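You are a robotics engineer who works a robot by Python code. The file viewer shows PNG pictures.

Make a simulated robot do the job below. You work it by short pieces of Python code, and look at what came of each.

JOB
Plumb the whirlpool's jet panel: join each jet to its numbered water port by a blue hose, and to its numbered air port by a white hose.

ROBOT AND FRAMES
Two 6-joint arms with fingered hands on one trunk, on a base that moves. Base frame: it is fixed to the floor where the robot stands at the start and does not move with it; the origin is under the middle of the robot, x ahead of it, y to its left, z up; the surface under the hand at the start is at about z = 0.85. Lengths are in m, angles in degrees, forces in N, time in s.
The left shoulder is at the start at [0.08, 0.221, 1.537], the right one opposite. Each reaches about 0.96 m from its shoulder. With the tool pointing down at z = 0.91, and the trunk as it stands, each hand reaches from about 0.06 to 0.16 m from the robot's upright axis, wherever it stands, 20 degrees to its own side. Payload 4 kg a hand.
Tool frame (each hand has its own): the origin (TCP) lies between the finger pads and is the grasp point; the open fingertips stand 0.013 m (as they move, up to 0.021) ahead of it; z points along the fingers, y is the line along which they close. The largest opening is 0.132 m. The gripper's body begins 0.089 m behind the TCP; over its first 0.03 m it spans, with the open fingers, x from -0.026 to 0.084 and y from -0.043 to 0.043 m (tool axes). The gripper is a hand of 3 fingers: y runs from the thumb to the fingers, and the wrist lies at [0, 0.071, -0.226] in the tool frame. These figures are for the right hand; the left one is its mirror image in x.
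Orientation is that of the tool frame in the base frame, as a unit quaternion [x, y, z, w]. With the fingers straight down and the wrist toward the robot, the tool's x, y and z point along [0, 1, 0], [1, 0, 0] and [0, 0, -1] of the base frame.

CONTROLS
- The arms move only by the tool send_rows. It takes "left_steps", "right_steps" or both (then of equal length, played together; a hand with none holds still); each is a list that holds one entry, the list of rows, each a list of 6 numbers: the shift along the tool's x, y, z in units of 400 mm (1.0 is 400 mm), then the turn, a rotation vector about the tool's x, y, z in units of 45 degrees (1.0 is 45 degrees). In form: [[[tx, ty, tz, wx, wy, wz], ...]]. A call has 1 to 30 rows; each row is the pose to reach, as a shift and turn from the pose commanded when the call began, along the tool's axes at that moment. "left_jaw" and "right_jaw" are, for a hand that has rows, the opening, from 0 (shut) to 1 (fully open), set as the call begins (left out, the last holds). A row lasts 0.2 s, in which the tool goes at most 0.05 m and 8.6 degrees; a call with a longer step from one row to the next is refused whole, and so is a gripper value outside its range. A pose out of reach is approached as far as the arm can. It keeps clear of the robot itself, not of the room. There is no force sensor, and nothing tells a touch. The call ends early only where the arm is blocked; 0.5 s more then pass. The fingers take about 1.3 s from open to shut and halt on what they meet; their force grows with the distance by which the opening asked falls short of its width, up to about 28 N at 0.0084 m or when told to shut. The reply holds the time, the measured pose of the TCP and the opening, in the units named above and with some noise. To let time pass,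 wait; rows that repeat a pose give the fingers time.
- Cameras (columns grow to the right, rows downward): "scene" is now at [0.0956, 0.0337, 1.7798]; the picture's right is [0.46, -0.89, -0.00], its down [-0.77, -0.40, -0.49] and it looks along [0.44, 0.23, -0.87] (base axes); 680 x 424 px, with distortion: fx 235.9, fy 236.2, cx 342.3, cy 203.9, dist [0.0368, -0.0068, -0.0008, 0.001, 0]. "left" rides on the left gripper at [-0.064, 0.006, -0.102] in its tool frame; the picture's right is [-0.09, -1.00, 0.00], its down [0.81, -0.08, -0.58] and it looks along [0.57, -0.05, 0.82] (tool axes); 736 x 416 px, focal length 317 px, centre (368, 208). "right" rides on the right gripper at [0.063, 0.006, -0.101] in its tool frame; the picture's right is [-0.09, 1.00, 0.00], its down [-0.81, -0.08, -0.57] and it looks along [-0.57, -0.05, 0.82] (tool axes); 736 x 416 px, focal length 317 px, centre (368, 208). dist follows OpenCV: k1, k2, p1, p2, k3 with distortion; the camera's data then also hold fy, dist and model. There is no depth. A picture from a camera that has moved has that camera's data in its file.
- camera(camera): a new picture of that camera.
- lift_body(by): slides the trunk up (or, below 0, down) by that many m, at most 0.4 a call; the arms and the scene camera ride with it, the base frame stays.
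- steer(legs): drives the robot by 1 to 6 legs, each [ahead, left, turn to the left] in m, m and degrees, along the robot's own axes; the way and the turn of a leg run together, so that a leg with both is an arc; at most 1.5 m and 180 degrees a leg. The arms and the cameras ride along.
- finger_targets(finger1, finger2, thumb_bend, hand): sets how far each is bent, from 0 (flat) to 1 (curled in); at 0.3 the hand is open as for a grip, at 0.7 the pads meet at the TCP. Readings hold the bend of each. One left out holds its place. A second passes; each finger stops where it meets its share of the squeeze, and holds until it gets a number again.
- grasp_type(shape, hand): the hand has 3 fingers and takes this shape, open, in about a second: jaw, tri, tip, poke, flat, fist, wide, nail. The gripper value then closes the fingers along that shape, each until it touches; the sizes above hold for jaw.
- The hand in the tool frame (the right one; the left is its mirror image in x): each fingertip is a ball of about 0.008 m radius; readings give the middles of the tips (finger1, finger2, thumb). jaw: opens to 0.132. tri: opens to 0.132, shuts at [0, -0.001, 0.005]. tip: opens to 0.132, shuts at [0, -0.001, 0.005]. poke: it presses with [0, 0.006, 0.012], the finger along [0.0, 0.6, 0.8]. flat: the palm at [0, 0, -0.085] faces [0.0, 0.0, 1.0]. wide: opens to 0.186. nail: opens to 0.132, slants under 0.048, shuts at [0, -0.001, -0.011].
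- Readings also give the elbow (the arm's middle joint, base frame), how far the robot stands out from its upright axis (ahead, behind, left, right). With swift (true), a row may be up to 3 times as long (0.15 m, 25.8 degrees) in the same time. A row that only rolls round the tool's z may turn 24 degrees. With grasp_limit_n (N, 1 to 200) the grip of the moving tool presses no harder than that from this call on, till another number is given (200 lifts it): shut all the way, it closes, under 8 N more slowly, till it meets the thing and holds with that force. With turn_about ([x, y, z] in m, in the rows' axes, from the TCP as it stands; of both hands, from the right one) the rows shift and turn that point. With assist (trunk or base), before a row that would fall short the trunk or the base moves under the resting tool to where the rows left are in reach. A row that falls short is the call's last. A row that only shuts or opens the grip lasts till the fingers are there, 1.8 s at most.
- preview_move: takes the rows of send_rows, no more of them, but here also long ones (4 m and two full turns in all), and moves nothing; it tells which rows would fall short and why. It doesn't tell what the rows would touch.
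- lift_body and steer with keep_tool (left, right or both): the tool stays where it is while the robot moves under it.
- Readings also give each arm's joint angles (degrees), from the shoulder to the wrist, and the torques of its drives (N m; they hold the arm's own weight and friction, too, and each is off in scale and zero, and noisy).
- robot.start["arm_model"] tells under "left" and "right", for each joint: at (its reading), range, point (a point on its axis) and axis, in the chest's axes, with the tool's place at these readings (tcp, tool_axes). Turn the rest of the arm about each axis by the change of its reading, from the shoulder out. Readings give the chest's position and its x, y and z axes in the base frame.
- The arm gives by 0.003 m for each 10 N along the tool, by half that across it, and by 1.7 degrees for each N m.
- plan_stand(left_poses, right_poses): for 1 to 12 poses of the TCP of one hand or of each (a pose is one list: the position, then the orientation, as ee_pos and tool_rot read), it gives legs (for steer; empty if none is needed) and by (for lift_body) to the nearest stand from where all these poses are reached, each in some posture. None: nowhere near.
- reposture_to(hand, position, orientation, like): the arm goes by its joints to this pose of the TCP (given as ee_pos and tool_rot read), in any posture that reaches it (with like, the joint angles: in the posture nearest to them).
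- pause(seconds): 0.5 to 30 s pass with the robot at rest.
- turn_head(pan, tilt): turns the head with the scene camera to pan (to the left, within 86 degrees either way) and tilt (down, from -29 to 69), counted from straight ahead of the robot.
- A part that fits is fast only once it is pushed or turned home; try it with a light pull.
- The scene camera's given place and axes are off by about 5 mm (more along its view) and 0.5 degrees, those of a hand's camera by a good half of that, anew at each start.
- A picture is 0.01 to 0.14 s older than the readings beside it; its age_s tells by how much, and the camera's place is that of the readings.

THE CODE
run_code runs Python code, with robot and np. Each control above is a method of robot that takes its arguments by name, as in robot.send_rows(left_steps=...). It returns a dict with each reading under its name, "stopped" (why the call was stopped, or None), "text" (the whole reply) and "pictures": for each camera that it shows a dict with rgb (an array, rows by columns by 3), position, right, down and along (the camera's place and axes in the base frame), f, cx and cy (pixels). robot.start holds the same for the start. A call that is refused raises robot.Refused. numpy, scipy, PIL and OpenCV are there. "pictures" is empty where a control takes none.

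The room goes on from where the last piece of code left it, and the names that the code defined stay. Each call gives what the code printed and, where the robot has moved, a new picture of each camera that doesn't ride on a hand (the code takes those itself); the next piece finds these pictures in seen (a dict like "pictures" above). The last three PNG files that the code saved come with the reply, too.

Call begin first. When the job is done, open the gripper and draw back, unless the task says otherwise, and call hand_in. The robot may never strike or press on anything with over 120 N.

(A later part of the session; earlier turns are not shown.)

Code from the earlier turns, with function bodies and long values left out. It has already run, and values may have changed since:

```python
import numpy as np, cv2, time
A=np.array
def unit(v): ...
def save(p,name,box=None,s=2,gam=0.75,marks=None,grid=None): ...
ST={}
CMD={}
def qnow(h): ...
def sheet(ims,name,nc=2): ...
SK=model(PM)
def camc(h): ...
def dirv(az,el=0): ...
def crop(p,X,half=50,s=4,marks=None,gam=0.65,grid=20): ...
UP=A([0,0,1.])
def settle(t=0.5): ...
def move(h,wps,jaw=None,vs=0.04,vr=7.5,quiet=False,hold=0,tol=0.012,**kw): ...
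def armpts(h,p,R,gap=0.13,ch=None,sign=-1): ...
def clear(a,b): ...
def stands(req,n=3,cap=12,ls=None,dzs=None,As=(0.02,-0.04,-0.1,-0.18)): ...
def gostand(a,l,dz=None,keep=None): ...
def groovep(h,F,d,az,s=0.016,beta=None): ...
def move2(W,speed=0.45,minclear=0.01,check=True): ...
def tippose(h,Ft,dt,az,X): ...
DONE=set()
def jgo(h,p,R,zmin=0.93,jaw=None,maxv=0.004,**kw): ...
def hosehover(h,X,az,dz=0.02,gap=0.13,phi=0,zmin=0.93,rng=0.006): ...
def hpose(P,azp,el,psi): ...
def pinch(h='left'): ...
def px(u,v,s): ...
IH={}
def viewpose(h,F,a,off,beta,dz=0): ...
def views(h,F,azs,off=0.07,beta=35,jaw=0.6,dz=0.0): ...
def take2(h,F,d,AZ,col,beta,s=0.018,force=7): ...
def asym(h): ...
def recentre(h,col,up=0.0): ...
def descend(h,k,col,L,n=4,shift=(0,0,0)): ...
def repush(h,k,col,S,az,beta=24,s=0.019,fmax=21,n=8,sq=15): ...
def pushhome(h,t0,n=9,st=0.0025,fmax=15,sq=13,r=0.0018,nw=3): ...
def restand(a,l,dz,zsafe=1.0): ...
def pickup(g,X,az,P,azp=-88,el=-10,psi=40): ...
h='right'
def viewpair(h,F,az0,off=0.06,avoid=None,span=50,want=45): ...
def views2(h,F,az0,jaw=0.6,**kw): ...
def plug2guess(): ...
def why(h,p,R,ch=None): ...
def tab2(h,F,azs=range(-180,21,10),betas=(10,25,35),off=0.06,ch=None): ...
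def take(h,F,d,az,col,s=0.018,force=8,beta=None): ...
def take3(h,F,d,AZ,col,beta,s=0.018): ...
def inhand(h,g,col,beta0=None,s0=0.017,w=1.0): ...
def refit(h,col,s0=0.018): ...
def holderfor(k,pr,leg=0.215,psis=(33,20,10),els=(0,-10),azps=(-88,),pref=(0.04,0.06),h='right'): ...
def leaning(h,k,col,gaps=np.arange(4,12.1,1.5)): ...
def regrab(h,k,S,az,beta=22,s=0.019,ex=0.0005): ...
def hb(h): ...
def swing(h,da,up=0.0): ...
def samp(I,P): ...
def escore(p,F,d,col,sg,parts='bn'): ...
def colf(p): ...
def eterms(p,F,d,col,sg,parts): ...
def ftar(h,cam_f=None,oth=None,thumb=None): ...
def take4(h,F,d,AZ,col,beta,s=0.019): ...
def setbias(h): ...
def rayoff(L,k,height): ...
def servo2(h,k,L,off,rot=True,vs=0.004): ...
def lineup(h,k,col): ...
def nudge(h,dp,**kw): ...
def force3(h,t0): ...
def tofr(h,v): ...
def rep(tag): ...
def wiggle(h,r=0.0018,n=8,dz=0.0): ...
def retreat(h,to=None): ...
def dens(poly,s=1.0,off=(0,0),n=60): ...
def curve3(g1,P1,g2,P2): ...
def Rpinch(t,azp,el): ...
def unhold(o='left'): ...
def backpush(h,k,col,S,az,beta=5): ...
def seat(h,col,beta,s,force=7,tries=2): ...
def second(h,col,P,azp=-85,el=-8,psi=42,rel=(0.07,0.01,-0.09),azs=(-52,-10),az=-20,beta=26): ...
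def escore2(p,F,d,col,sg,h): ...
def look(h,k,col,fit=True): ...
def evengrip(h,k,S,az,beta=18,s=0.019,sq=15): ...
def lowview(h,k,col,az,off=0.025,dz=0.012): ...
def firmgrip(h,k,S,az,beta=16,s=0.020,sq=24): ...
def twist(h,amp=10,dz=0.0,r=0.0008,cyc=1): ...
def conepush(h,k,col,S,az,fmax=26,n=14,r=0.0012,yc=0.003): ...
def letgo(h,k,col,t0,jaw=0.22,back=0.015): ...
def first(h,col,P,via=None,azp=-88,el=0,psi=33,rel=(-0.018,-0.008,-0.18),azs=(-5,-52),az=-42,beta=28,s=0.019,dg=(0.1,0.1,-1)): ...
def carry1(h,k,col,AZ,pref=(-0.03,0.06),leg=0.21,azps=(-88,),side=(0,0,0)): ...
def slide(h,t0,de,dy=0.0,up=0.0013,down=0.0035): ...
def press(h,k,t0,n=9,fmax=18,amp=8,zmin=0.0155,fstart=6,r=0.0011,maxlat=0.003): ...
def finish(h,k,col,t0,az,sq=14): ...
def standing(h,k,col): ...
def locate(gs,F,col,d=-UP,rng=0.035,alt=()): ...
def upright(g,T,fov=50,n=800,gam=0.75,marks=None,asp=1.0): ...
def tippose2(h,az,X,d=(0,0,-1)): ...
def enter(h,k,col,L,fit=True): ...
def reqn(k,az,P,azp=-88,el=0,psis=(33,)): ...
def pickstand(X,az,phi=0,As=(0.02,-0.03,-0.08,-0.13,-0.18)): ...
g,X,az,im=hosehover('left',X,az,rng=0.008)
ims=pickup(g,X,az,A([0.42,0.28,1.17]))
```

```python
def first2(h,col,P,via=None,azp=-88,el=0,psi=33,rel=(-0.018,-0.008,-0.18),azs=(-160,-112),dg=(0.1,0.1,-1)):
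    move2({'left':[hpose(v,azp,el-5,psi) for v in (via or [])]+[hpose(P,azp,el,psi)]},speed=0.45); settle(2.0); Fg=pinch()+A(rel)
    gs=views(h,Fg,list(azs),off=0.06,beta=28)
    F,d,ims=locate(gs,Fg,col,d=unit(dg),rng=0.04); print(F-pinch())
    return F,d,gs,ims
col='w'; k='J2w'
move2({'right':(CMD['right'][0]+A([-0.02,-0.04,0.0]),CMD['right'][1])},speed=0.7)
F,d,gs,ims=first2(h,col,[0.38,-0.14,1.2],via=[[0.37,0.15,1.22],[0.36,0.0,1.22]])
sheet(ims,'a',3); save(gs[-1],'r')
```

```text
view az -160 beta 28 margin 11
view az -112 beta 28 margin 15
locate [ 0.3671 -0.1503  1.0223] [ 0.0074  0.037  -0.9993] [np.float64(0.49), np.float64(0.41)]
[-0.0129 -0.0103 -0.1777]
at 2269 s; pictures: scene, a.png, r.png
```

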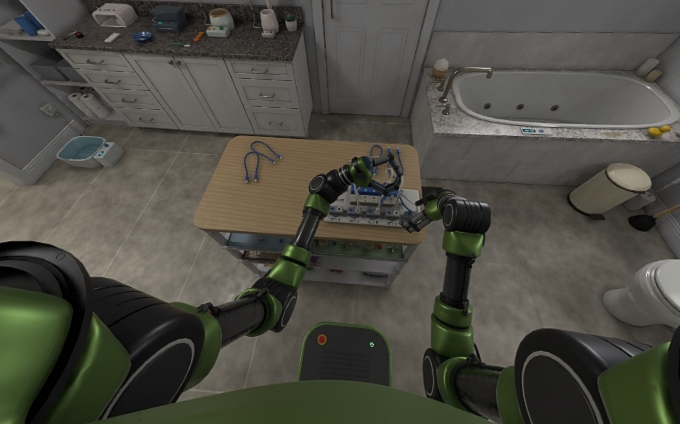

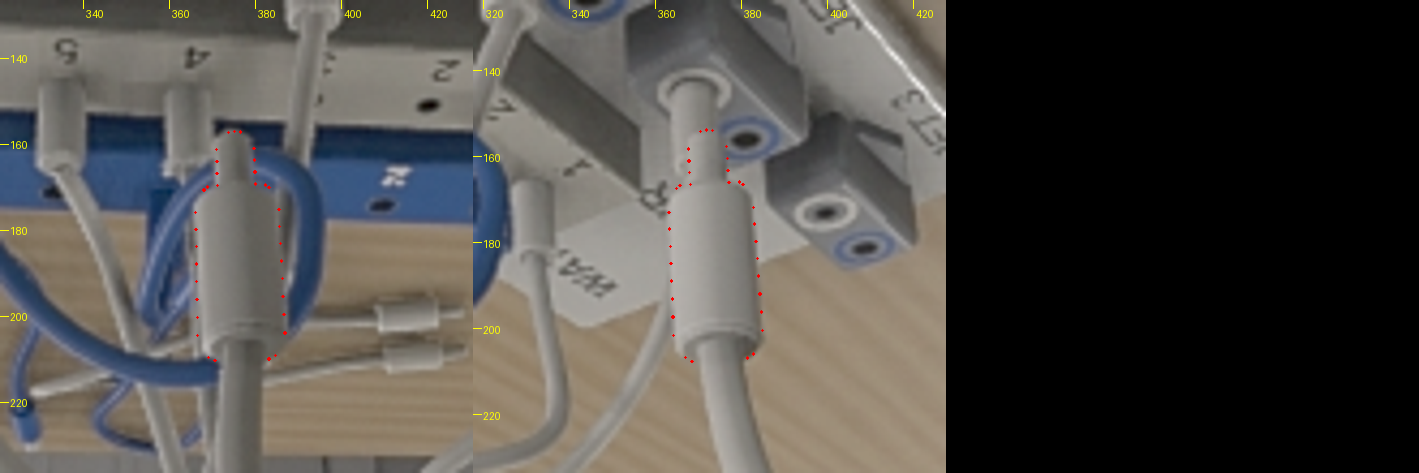

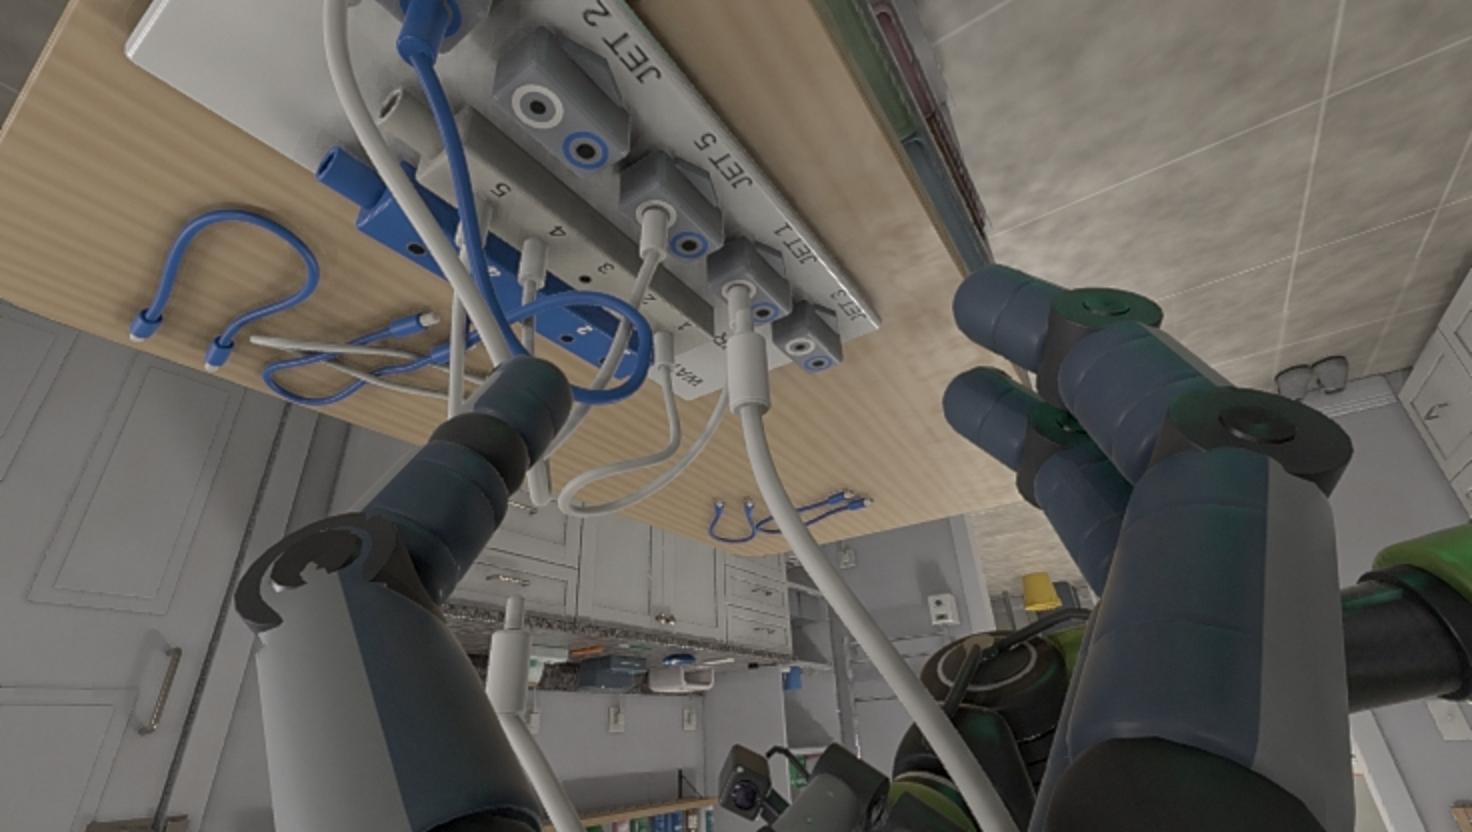

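```python
g=gs[-1]
def ray(g,u,v): return unit(A(g['along'])+A(g['right'])*(u-g['cx'])/g['f']+A(g['down'])*(v-g['cy'])/g['f'])
def onplane(g,u,v,X0,n):
    r=ray(g,u,v); c=A(g['position']); return c+r*((A(X0)-c)@n)/(r@n)
H=A([onplane(g,u/2,v/2,F,A([0,1,0.])) for u,v in [(752,420),(760,460),(790,530),(850,620),(920,710),(1000,830)]]); print(((H-F)*1000).round(0))
for a in(-100,-115,-130,-145):
  for b in(28,36,44):
    p,R=groovep(h,F,d,a,s=0.019,beta=b); T=R.inv().apply(H-p)
    print(a,b,why(h,p,R),(T[2:]*1000).round(0).tolist())
```

```text
[[ -0.   0.  30.]
 [ -2.   0.  44.]
 [-10.  -0.  67.]
 [-23.   0.  93.]
 [-37.   0. 114.]
 [-49.   0. 137.]]
-100 28   227  [[-23.0, 11.0, -37.0], [-34.0, 25.0, -61.0], [-43.0, 38.0, -80.0], [-53.0, 50.0, -101.0]]
-100 36   217  [[-29.0, 11.0, -34.0], [-43.0, 25.0, -55.0], [-54.0, 38.0, -74.0], [-67.0, 50.0, -93.0]]
-100 44   187  [[-34.0, 11.0, -29.0], [-51.0, 25.0, -49.0], [-65.0, 38.0, -65.0], [-80.0, 50.0, -83.0]]
-115 28   21e  [[-21.0, 11.0, -38.0], [-29.0, 24.0, -64.0], [-35.0, 37.0, -85.0], [-42.0, 48.0, -107.0]]
-115 36   18e  [[-27.0, 11.0, -35.0], [-38.0, 24.0, -59.0], [-47.0, 37.0, -79.0], [-57.0, 48.0, -100.0]]
-115 44   14e  [[-32.0, 11.0, -31.0], [-47.0, 24.0, -53.0], [-58.0, 37.0, -72.0], [-71.0, 48.0, -91.0]]
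-130 28   20e  [[-19.0, 11.0, -39.0], [-24.0, 22.0, -66.0], [-27.0, 33.0, -89.0], [-32.0, 42.0, -113.0]]
-130 36   16e  [[-25.0, 11.0, -36.0], [-34.0, 22.0, -62.0], [-40.0, 33.0, -84.0], [-48.0, 42.0, -107.0]]
-130 44   12e  [[-30.0, 11.0, -33.0], [-43.0, 22.0, -57.0], [-52.0, 33.0, -78.0], [-63.0, 42.0, -99.0]]
-145 28   22e  [[-17.0, 9.0, -40.0], [-20.0, 18.0, -68.0], [-21.0, 26.0, -92.0], [-23.0, 34.0, -117.0]]
-145 36   16e  [[-23.0, 9.0, -38.0], [-30.0, 18.0, -65.0], [-34.0, 26.0, -88.0], [-40.0, 34.0, -113.0]]
-145 44   12e  [[-29.0, 9.0, -34.0], [-39.0, 18.0, -60.0], [-47.0, 26.0, -83.0], [-56.0, 34.0, -106.0]]
at 2269 s; pictures: none, as the robot has not moved
```

```python
ims=take4(h,F,d,-120,col,33); sheet([i.resize((440,440)) for i in ims],'a',3); save(camc(h),'r')
```

```text
take: shift [ 0.1 -1.6  0.8] depth diff -2.1 sc 0.43
seat: s 16.6 y -4.4 beta 30 sc 0.34
seat: s 21.8 y -4.4 beta 33 sc 0.32
[[0.0118, 0.0106, 0.005], [-0.012, 0.006, 0.0048], [-0.0002, -0.0107, 0.0035]] asym 4.6
inhand Ft [ 7.6  0.  20.5] beta 25.8 s 17.6 sc 0.33
at 2285 s; pictures: scene, a.png, r.png
```

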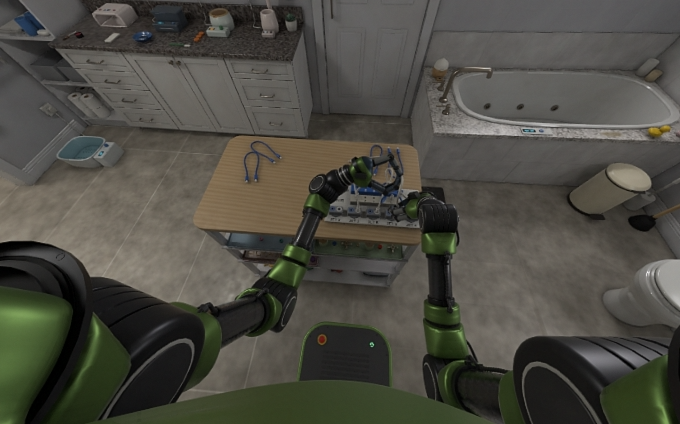

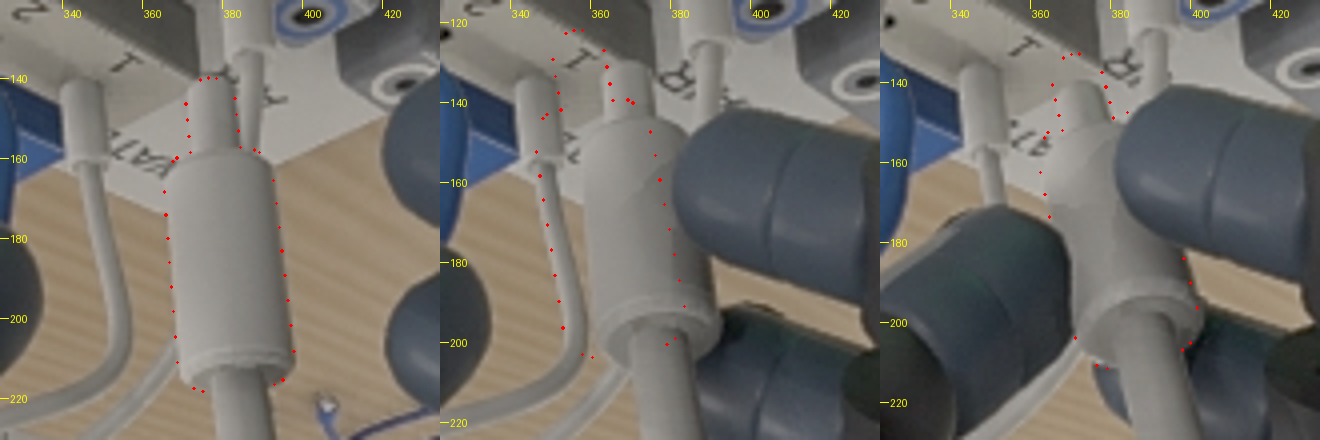

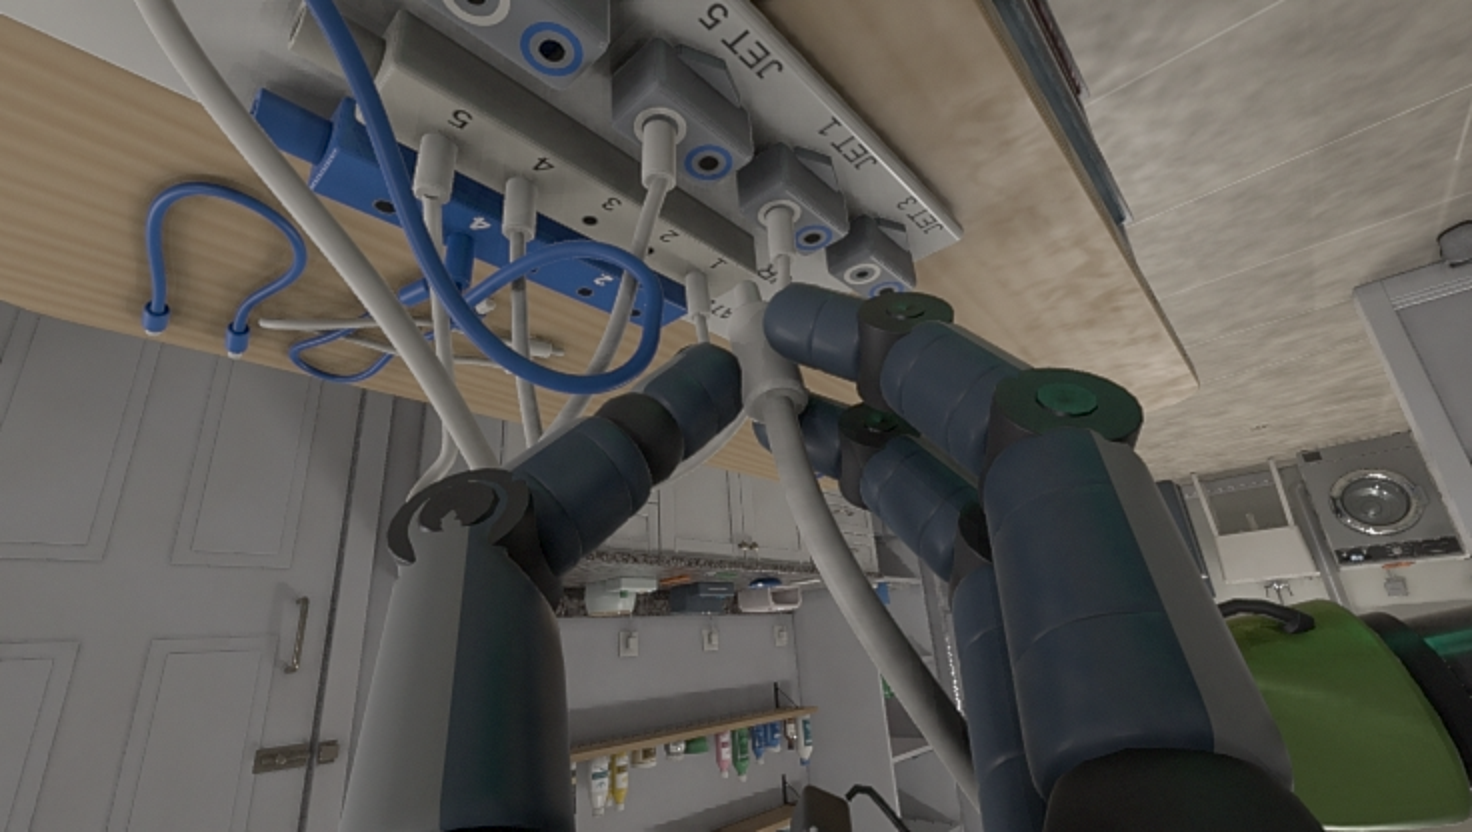

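```python
dv=A([-0.075,0.0,0.0])
print(why(h,CMD[h][0]+dv,CMD[h][1]),why('left',CMD['left'][0]+dv,CMD['left'][1]))
move2({h:(CMD[h][0]+dv,CMD[h][1]),'left':(CMD['left'][0]+dv,CMD['left'][1])},speed=0.4); settle(0.7)
im=refit(h,col); print(asym(h),IH[h]); im.save('a.png')
```

```text
7e    25e 
inhand Ft [ 5.   0.2 21.4] beta 16.0 s 17.5 sc 0.43
0.0040999999999999995 (array([0.005 , 0.0002, 0.0214]), array([ 0.2716, -0.1551,  0.9498]))
at 2289 s; pictures: scene, a.png
```

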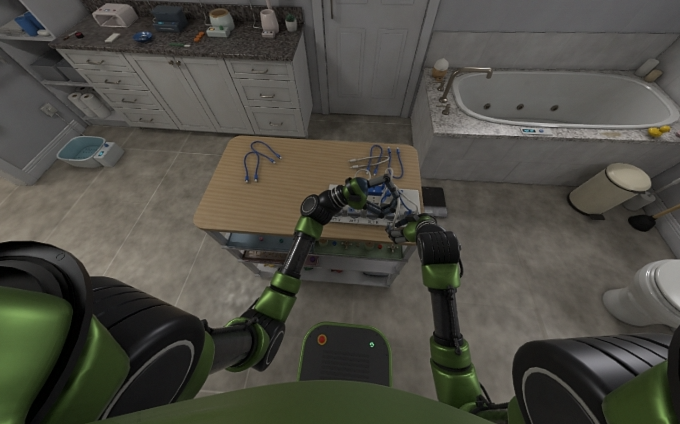

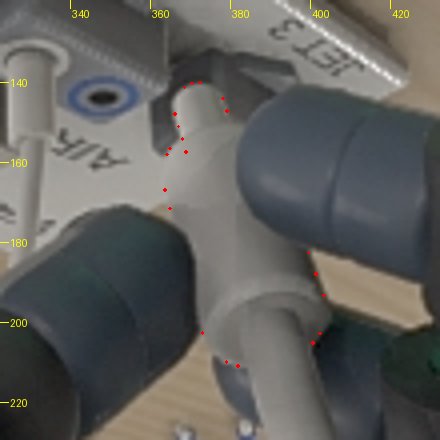

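```python
for AZ in(-135,-150,-165):
    pr=tippose(h,*IH[h],AZ,SK[k]+UP*0.02); print(AZ,why(h,*pr))
    for azps in((-88,),(-65,)):
        pl=holderfor(k,pr,leg=0.215,pref=(-0.03,0.05),azps=azps,psis=(33,20),els=(0,))
```

```text
-135   36e 
holder [ -0.04    0.08    0.196  20.      0.    -88.     33.479   0.047]
holder [ -0.04    0.08    0.196  20.      0.    -65.     23.957   0.045]
-150   326 
holder [ -0.02    0.08    0.199  20.      0.    -88.     28.477   0.038]
holder [ -0.02    0.08    0.199  20.      0.    -65.     24.005   0.037]
-165   246 
holder [  0.      0.08    0.2    20.      0.    -88.     19.558   0.034]
holder [ -0.04    0.1     0.186  20.      0.    -65.     24.83    0.039]
at 2289 s; pictures: none, as the robot has not moved
```

```python
AZ=-150
pr=tippose(h,*IH[h],AZ,SK[k]+UP*0.02); pl=hpose(SK[k]+UP*0.026+A([-0.02,0.075,0.199]),-88,0,25); side=A([-0.075,-0.015,0])
move2({h:[(pr[0]+UP*0.08+side*1.3,pr[1]),(pr[0]+UP*0.012+side,pr[1])],'left':[(pl[0]+UP*0.08+side*1.1,pl[1]),(pl[0]+UP*0.015+side*0.9,pl[1])]},speed=0.4); settle(0.5)
i0=refit(h,col); print(asym(h)); keep=IH[h]
move2({h:pr,'left':pl},speed=0.3); settle(0.7); save(camc(h),'r')
setbias(h); L=look(h,k,col); sheet([i0,L['im']],'a',3); print(asym(h))
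```

```text
inhand Ft [ 4.   0.3 21.3] beta 13.7 s 17.2 sc 0.41
0.0052
J2w n=7 tip [ 2.3  1.5 23.9] tilt [2.7 1.7] beta 12.8 Ft [ 3.8  0.1 21.2] sc 0.42
0.0052
at 2300 s; pictures: scene, r.png, a.png
```

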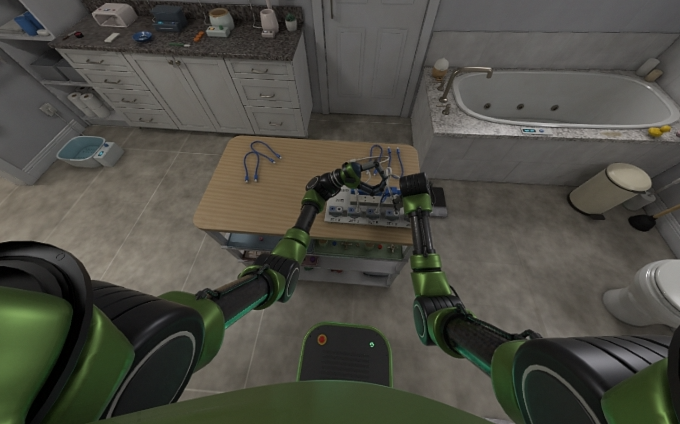

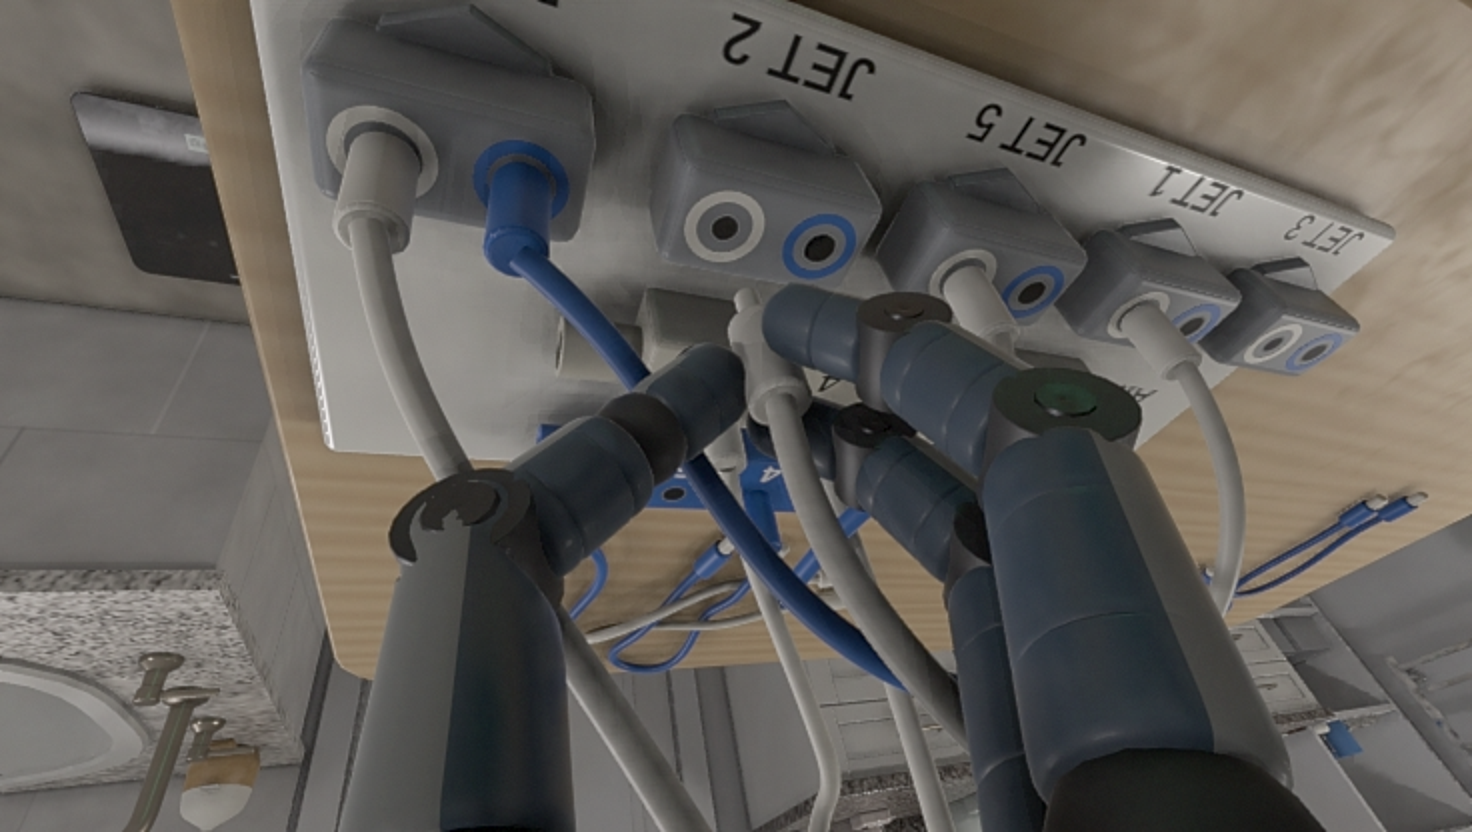

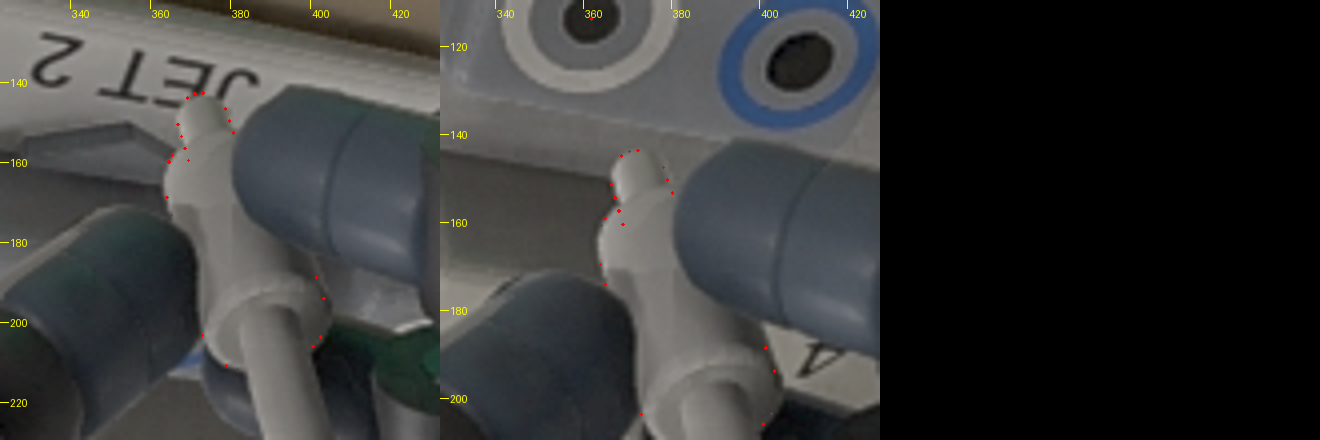

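```python
L,ims=lineup(h,k,col); t0,i2=enter(h,k,col,L); sheet([i.resize((400,400)) for i in ims[1:]+i2],'a',3)
```

```text
J2w n=7 tip [ 2.3  1.5 23.9] tilt [2.8 1.6] beta 12.9 Ft [ 3.8  0.1 21.2] sc 0.42
J2w n=6 tip [ 0.2 -0.2  9.1] tilt [0.5 0.4] beta 12.1 Ft [ 3.5  0.3 21.2] sc 0.40
asym 5.2
J2w n=5* tip [-1.9 -1.   3.5] tilt [-1.  -0.4] beta 13.9 Ft [ 4.1  0.3 21.2] sc 0.37
J2w n=5* tip [-0.8 -1.5  0.4] tilt [-1.  -0.4] beta 13.9 Ft [ 4.1  0.3 21.2] sc 0.00
forces [-0.5 -1.6 -2.2  1.8]
at 2310 s; pictures: scene, a.png
```

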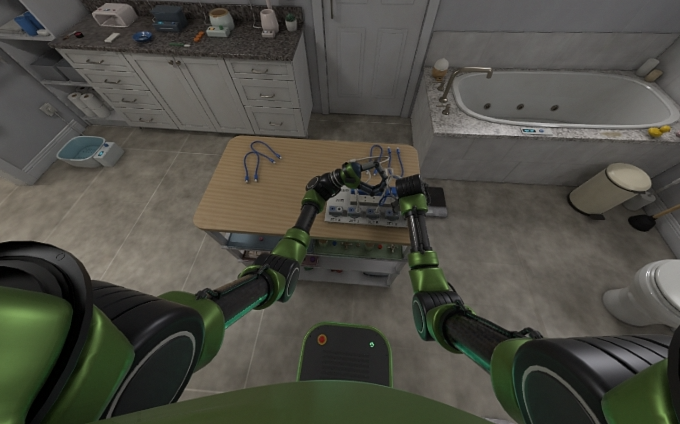

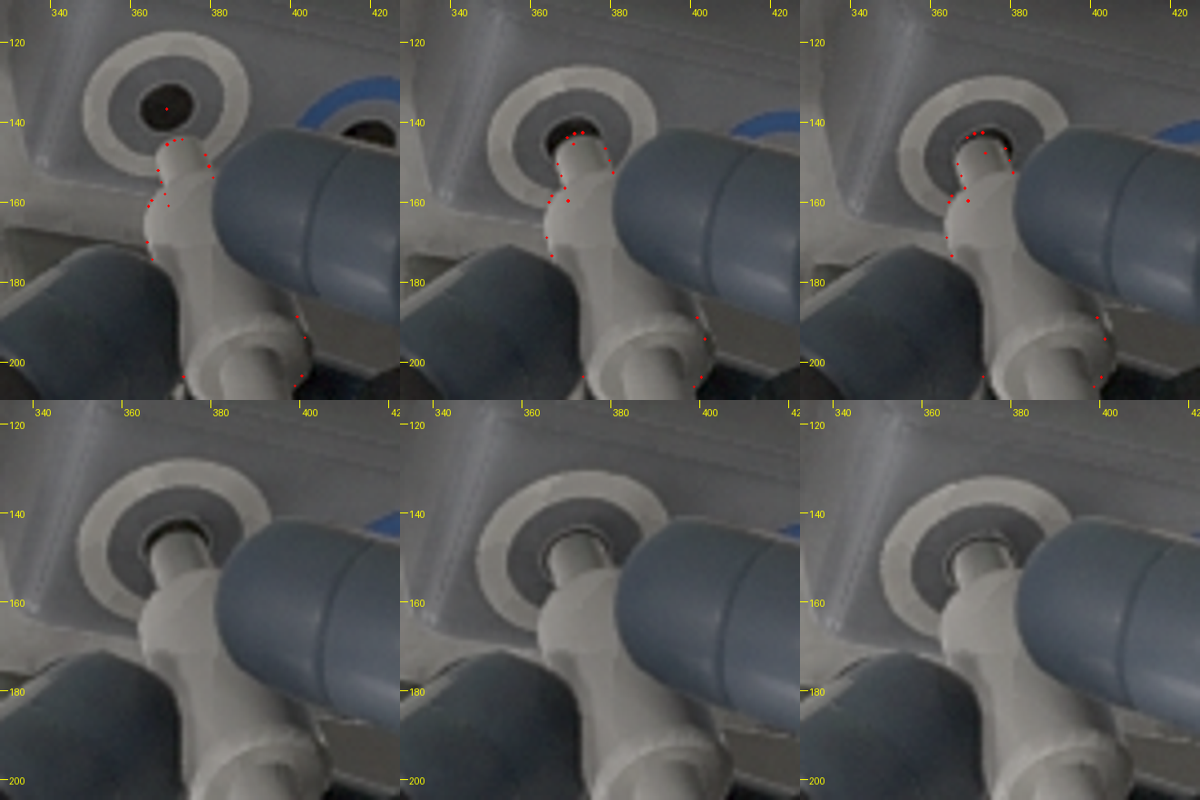

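```python
ims=press(h,k,t0,n=3,fmax=5,fstart=1); sheet([i.resize((440,440)) for i in ims],'a',3)
```

```text
1(2,-0)z23 2(2,-0)z22 4(-1,-1)z21 [[0.0119, 0.0104, 0.0043], [-0.012, 0.0052, 0.0037], [0.0007, -0.0101, 0.0023]]
at 2317 s; pictures: scene, a.png
```

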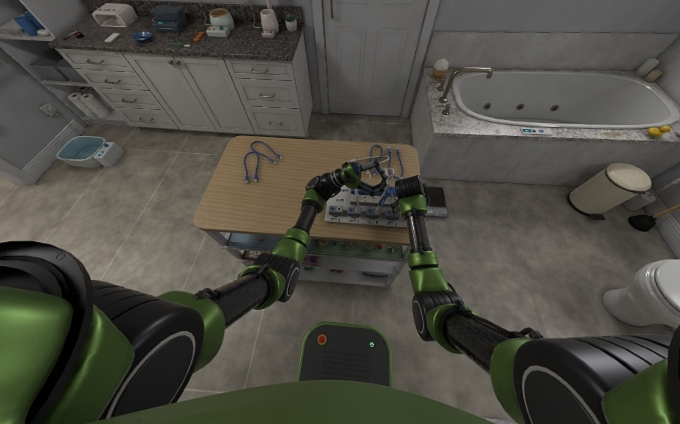

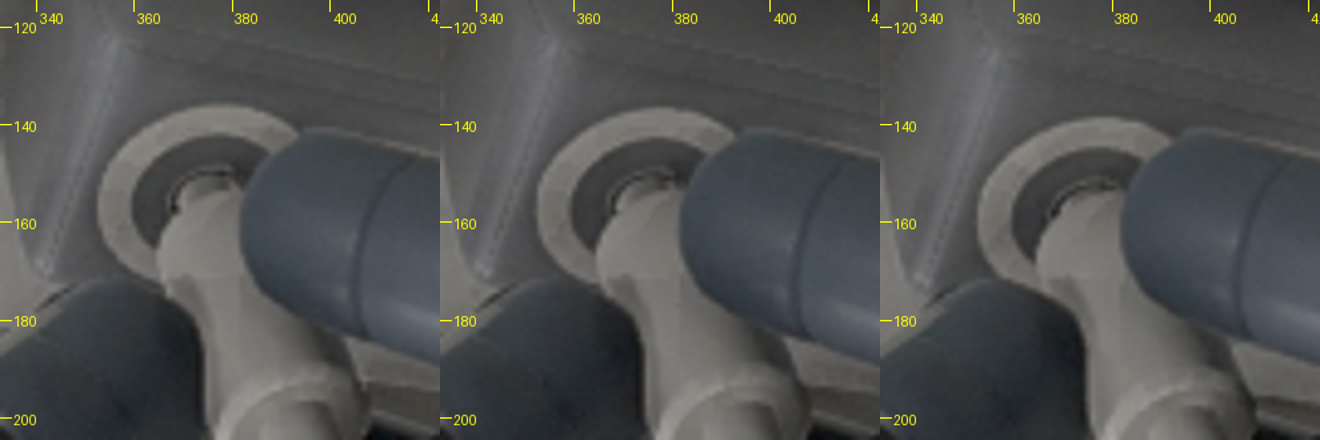

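```python
def regrip_press(h,k,col,AZ,fmax=19,beta=18,jaw=0.2,**kw):
    move(h,CMD[h],jaw=jaw,hold=4,quiet=True,grasp_limit_n=200,tol=0.022); settle()
    S=standing(h,k,col); ims=[S['im']]
    if not(-1.5<S['gap']<8.5 and S['sc']>0.33): sheet(ims,'a',3); print('check the plug'); return S
    t0=evengrip(h,k,S,AZ,beta=beta); ims+=press(h,k,t0,fmax=fmax if S['gap']>3.6 else 9,**kw)[-4:]; S,i2=letgo(h,k,col,t0,jaw=jaw); ims+=i2+[crop(S['gp'],SK[k]+UP*0.008,30,7.3)]
    sheet([i.resize((330,330)) for i in ims],'a',4); return S
S=regrip_press(h,k,col,AZ)
```

```text
standing J2w n=6 gap 6.3 mm tilt [ 3.6 -2.4] off [-0.4  0.5] sc 0.41
grip [[0.0117, 0.0071, 0.0058], [-0.0118, 0.0121, 0.0059], [-0.0006, -0.0087, 0.0041]] asym -5.0
grip [[0.0117, 0.0095, 0.0063], [-0.012, 0.0107, 0.0057], [-0.0002, -0.0081, 0.0038]] asym -1.2
4(-3,-1)z28 4(-1,0)z28 9(-1,0)z27 11(-2,-1)z26 9(-3,-2)z25 11(1,0)z22 10(-1,-2)z18 12(-1,-3)z19 15(-2,-4)z17 [[0.0121, 0.0127, 0.0063], [-0.0124, 0.0056, 0.0038], [0.0002, -0.0061, 0.0023]]
standing J2w n=4 gap 0.1 mm tilt [ 2.6 -0.5] off [-0.2  0.3] sc 0.40
at 2362 s; pictures: scene, a.png
```

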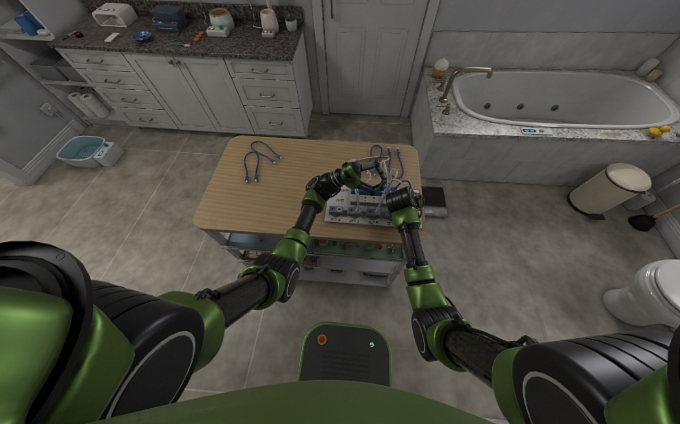

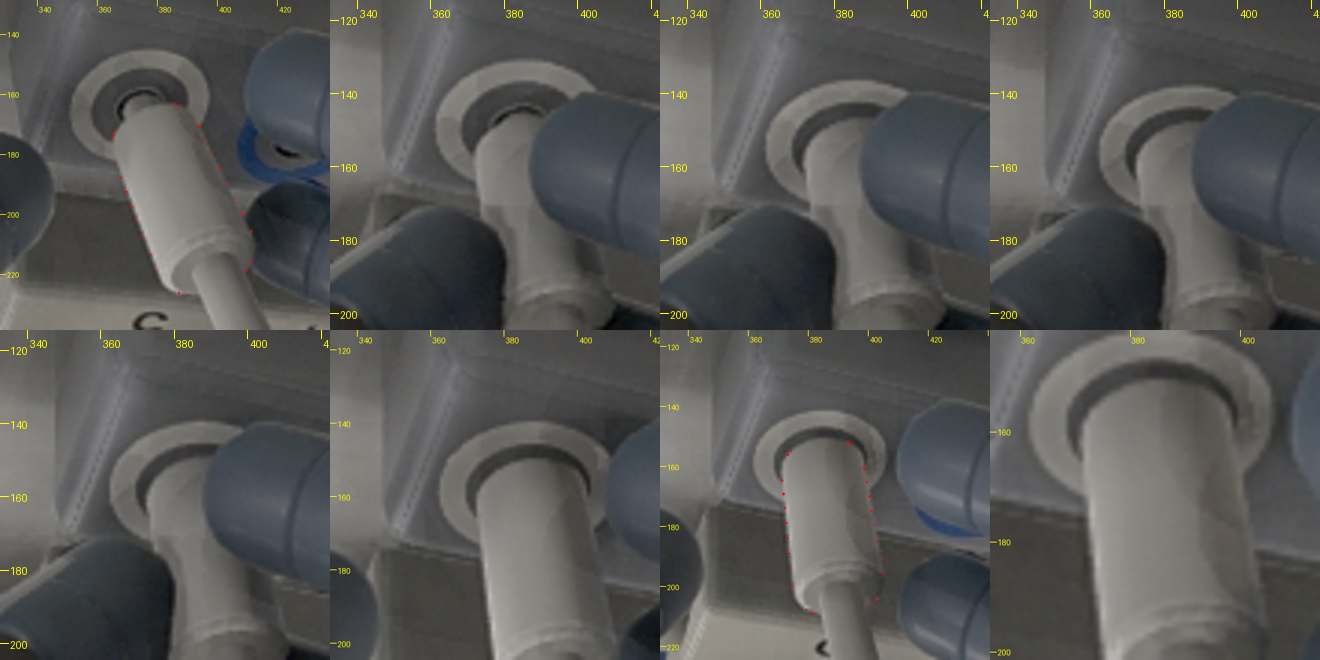

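```python
DONE.add('J2w')
p0,R0=CMD[h]; e=dirv(AZ)
move2({h:[(p0+e*0.03+UP*0.012,R0),(p0+e*0.09+UP*0.04,R0),(p0+e*0.13+UP*0.08+A([0.01,-0.03,0]),R0)]},speed=0.4); settle(0.5)
move(h,CMD[h],jaw=0.6,hold=3,quiet=True,grasp_limit_n=200); settle()
g=camc(h); save(g,'r'); print(pinch())
```

```text
[ 0.4243 -0.1068  1.1226]
at 2368 s; pictures: scene, r.png
```

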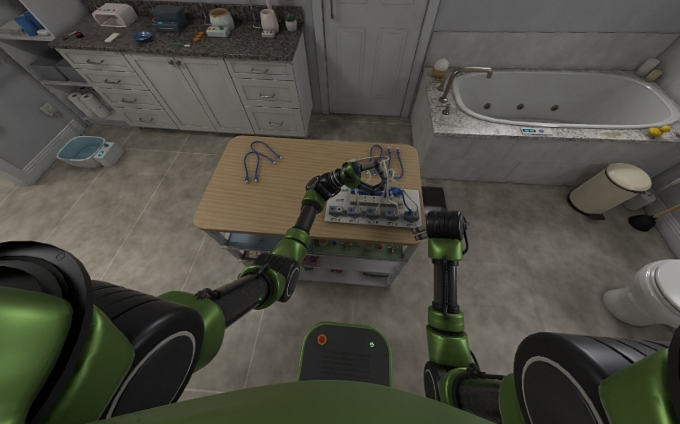

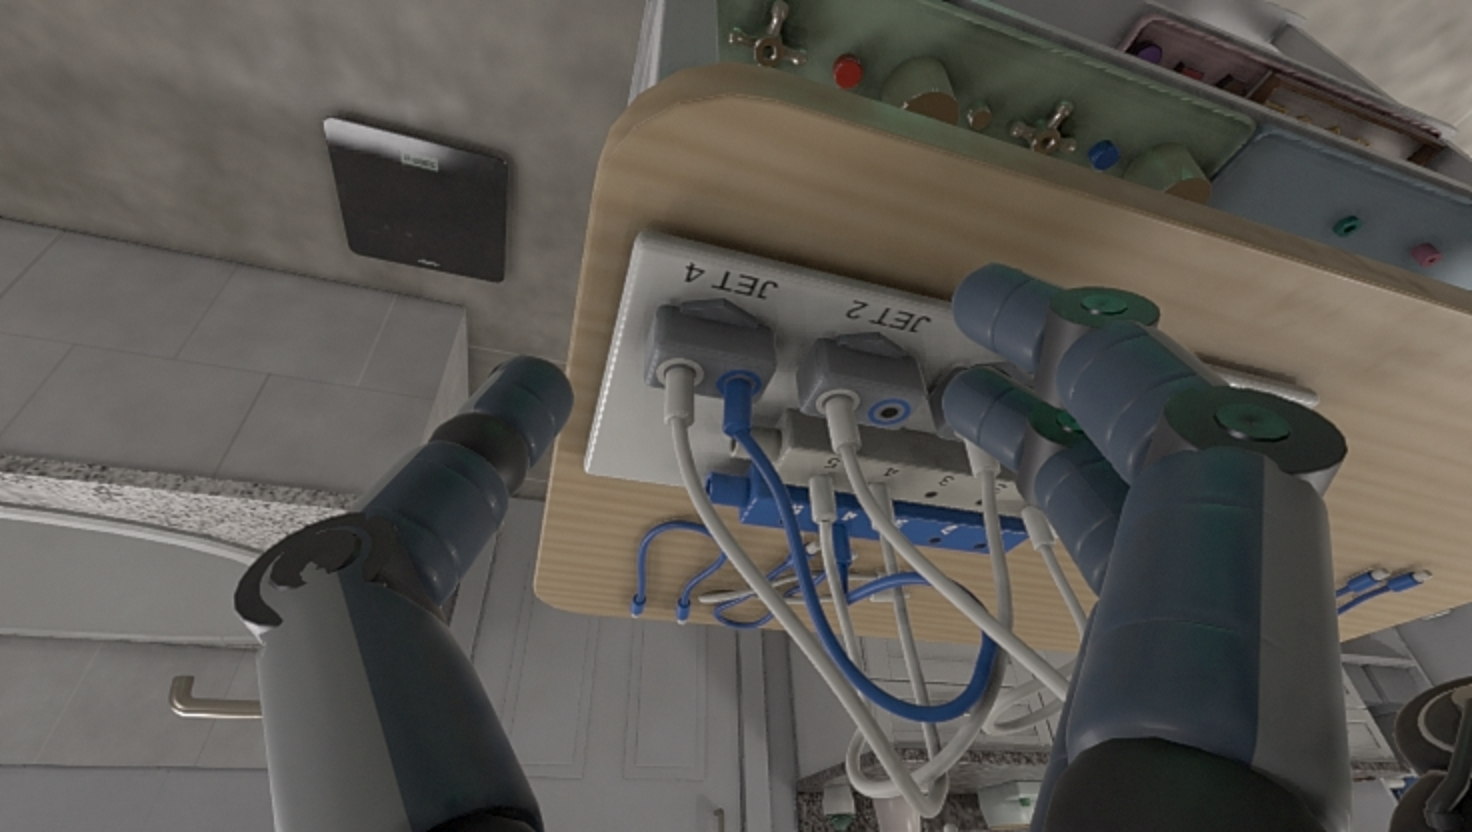

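```python
P2=A([0.45,-0.078,1.11]); print(np.linalg.norm(P2-SK['J2w']-UP*0.026))
def req2(k,az,P,azp=-88,el=0,psi=42,vaz=(-50,5),rel=(0.075,0.01,-0.09)):
    r=[]; Fg=A(P)+A(rel)
    for b in(25,8):
        for dz in(0,0.11): r.append(('right',*groovep('right',SK[k]+UP*dz,-UP,az,s=.018,beta=b)))
    for a in vaz: 
        p,R=groovep('right',Fg,-UP,a,beta=28); r.append(('right',p+dirv(a)*0.06+UP*0.035,R))
    r.append(('left',*hpose(P,azp,el,psi))); r.append(('left',*CMD['left']))
    return r
r=stands(req2('A2',-25,P2),n=5,cap=15,As=(-0.03,-0.08,-0.13,-0.18)); print([np.round(x[1:],3).tolist() for x in r])
import inspect; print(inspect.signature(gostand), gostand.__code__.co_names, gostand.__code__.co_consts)
```

```text
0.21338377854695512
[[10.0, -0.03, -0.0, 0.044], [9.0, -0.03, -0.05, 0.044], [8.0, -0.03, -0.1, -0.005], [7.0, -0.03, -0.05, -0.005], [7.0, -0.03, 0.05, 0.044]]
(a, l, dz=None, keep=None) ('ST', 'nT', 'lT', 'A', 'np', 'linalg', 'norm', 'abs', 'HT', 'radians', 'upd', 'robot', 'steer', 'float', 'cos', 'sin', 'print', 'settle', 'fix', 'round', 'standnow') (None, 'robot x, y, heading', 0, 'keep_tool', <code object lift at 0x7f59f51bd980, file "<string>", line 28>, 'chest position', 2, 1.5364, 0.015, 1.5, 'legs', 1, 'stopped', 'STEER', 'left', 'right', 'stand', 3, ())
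at 2368 s; pictures: none, as the robot has not moved
```

```python
p1,R1=groovep(h,A([0.45,-0.42,1.02]),-UP,-50,beta=22); print(why(h,p1,R1))
jgo(h,p1,R1,zmin=0.93); print(qnow(h).round(0))
move2({'left':hpose(A([0.435,-0.10,1.105]),-88,0,33)},speed=0.3)
pb=pinch(); gostand(-0.03,-0.01,0.044,keep='left'); print(pinch()-pb,CMD[h][0],qnow('left').round(0))
```

```text
146 
[  31.   31.   78.   46. -101.  137.]
stand [-0.03  -0.014  0.015  7.5  ]
[-0.0005 -0.0014  0.0004] [ 0.5981 -0.3378  1.1098] [-23.   3.  70. 137. -67.  91.]
at 2391 s; pictures: scene
```

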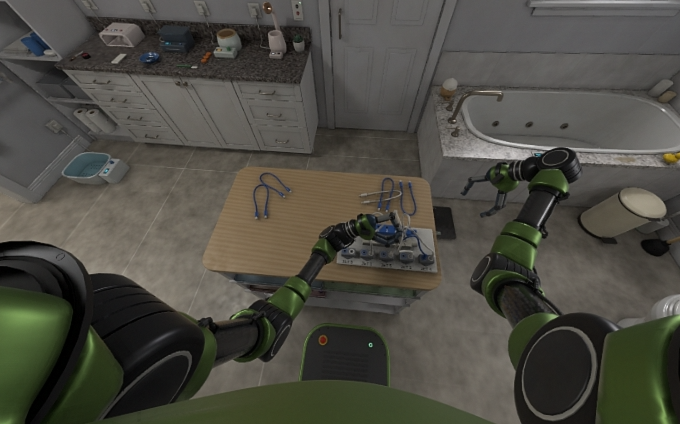

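```python
pb=pinch(); gostand(-0.03,-0.014,0.044,keep='left'); print(pinch()-pb)
move2({'left':hpose(P2,-88,0,42)},speed=0.35); settle(2.0); Fg=pinch()+A([0.075,0.01,-0.09])
gs=views(h,Fg,[-45,0],off=0.065,beta=28,dz=0.01)
F,d,ims=locate(gs,Fg,col,rng=0.035,alt=[(0.5,0,-0.85)]); print(F-pinch())
sheet(ims,'a',3); save(gs[-1],'r')
```

```text
stand [-0.03  -0.014  0.044  7.5  ]
[-0.0003  0.0003  0.0001]
view az -45 beta 28 margin 23
view az 0 beta 28 margin 10
locate [ 0.5482 -0.0664  1.0347] [-0.0072  0.005  -1.    ] [np.float64(0.4), np.float64(0.66)]
[ 0.0982  0.0116 -0.0753]
at 2403 s; pictures: scene, a.png, r.png
```

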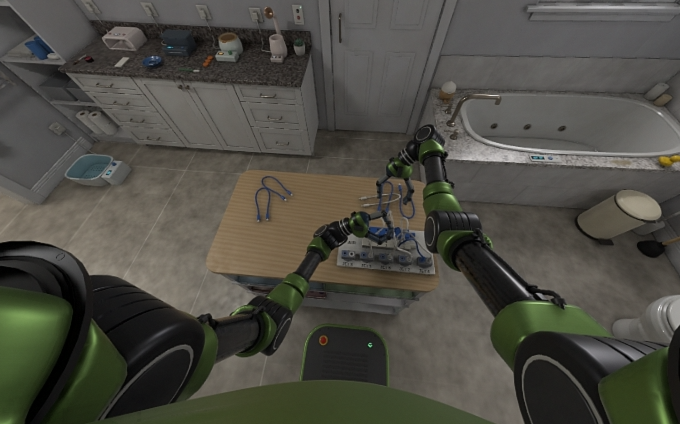

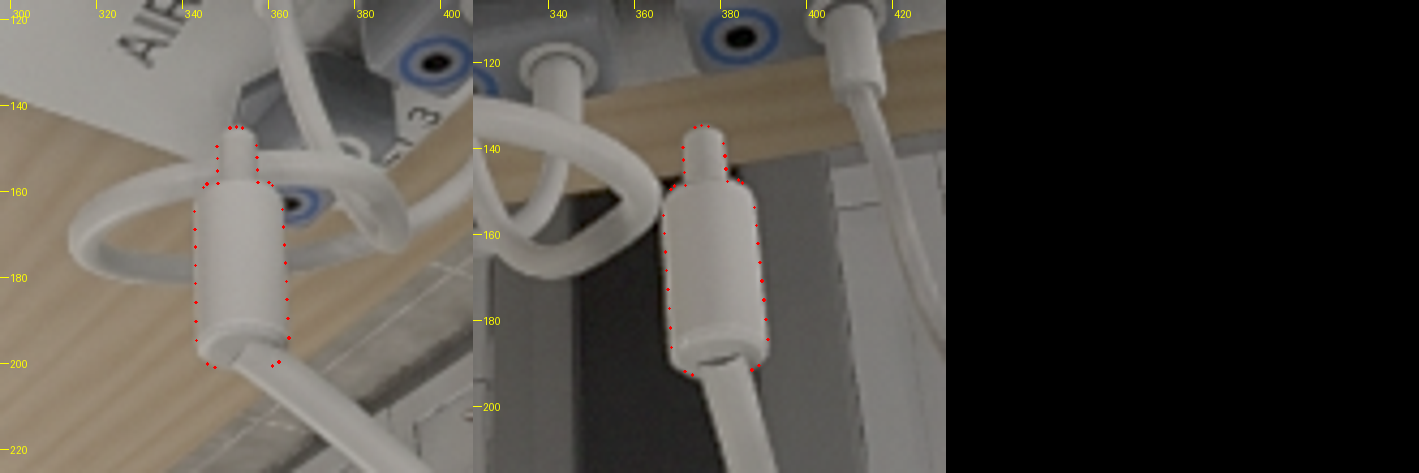

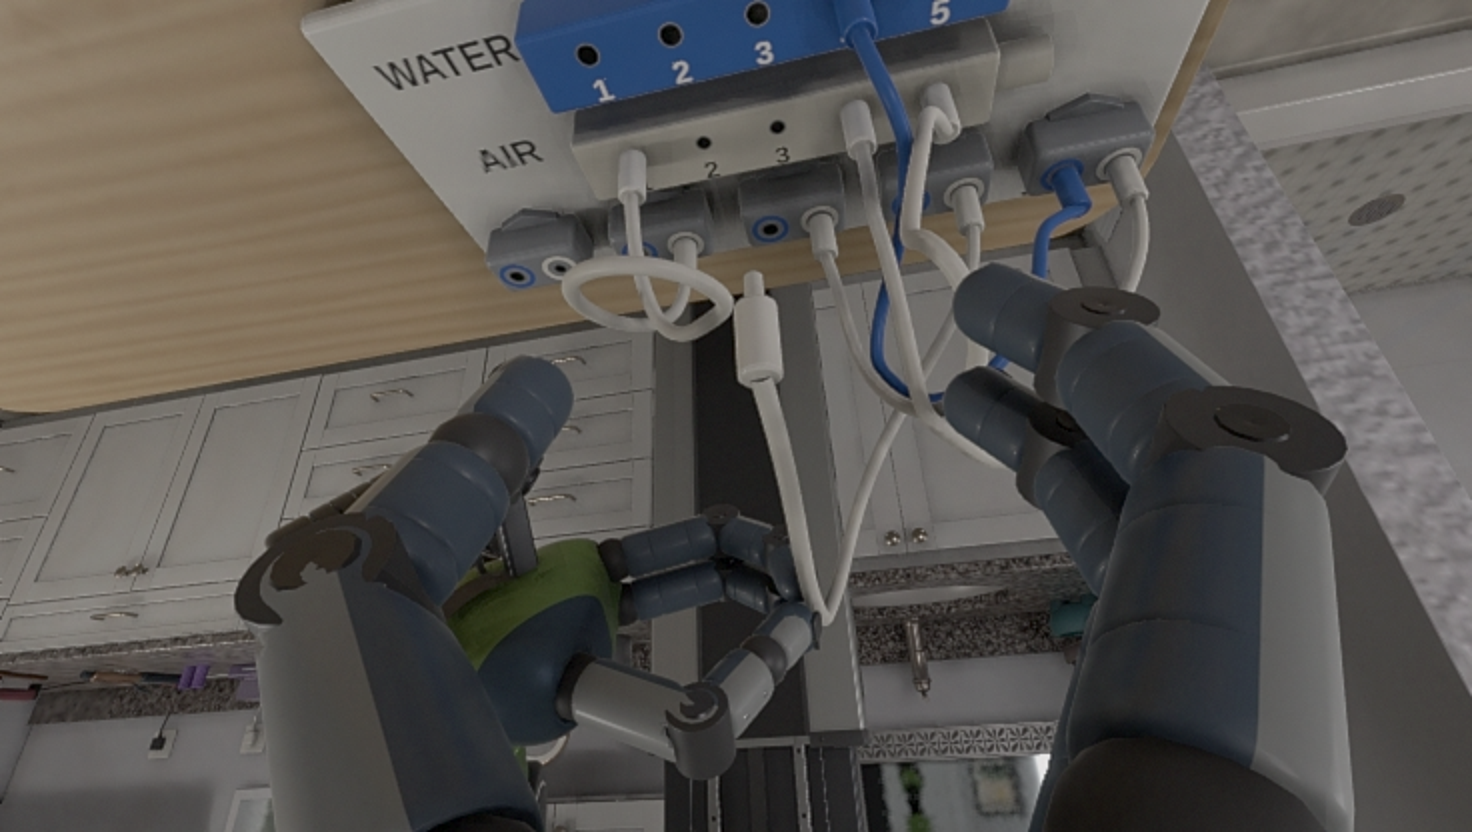

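```python
pr=groovep(h,F,d,-8,beta=28); print(why(h,*pr),clear(armpts('left',*CMD['left'],0.0),armpts(h,*pr,0.04)))
ims=take4(h,F,d,-8,col,28,s=0.0195); sheet([i.resize((440,440)) for i in ims],'a',3)
```

```text
136  0.05488179636145162
take: shift [1.4 0.2 0.5] depth diff -1.7 sc 0.60
seat: s 15.4 y -4.3 beta 28 sc 0.40
seat: s 17.0 y -5.5 beta 29 sc 0.42
[[0.0117, 0.0058, 0.0036], [-0.0119, 0.0081, 0.0064], [-0.0004, -0.0116, 0.0047]] asym -2.3
inhand Ft [ 3.1  1.8 20.2] beta 13.7 s 16.1 sc 0.46
at 2418 s; pictures: scene, a.png
```

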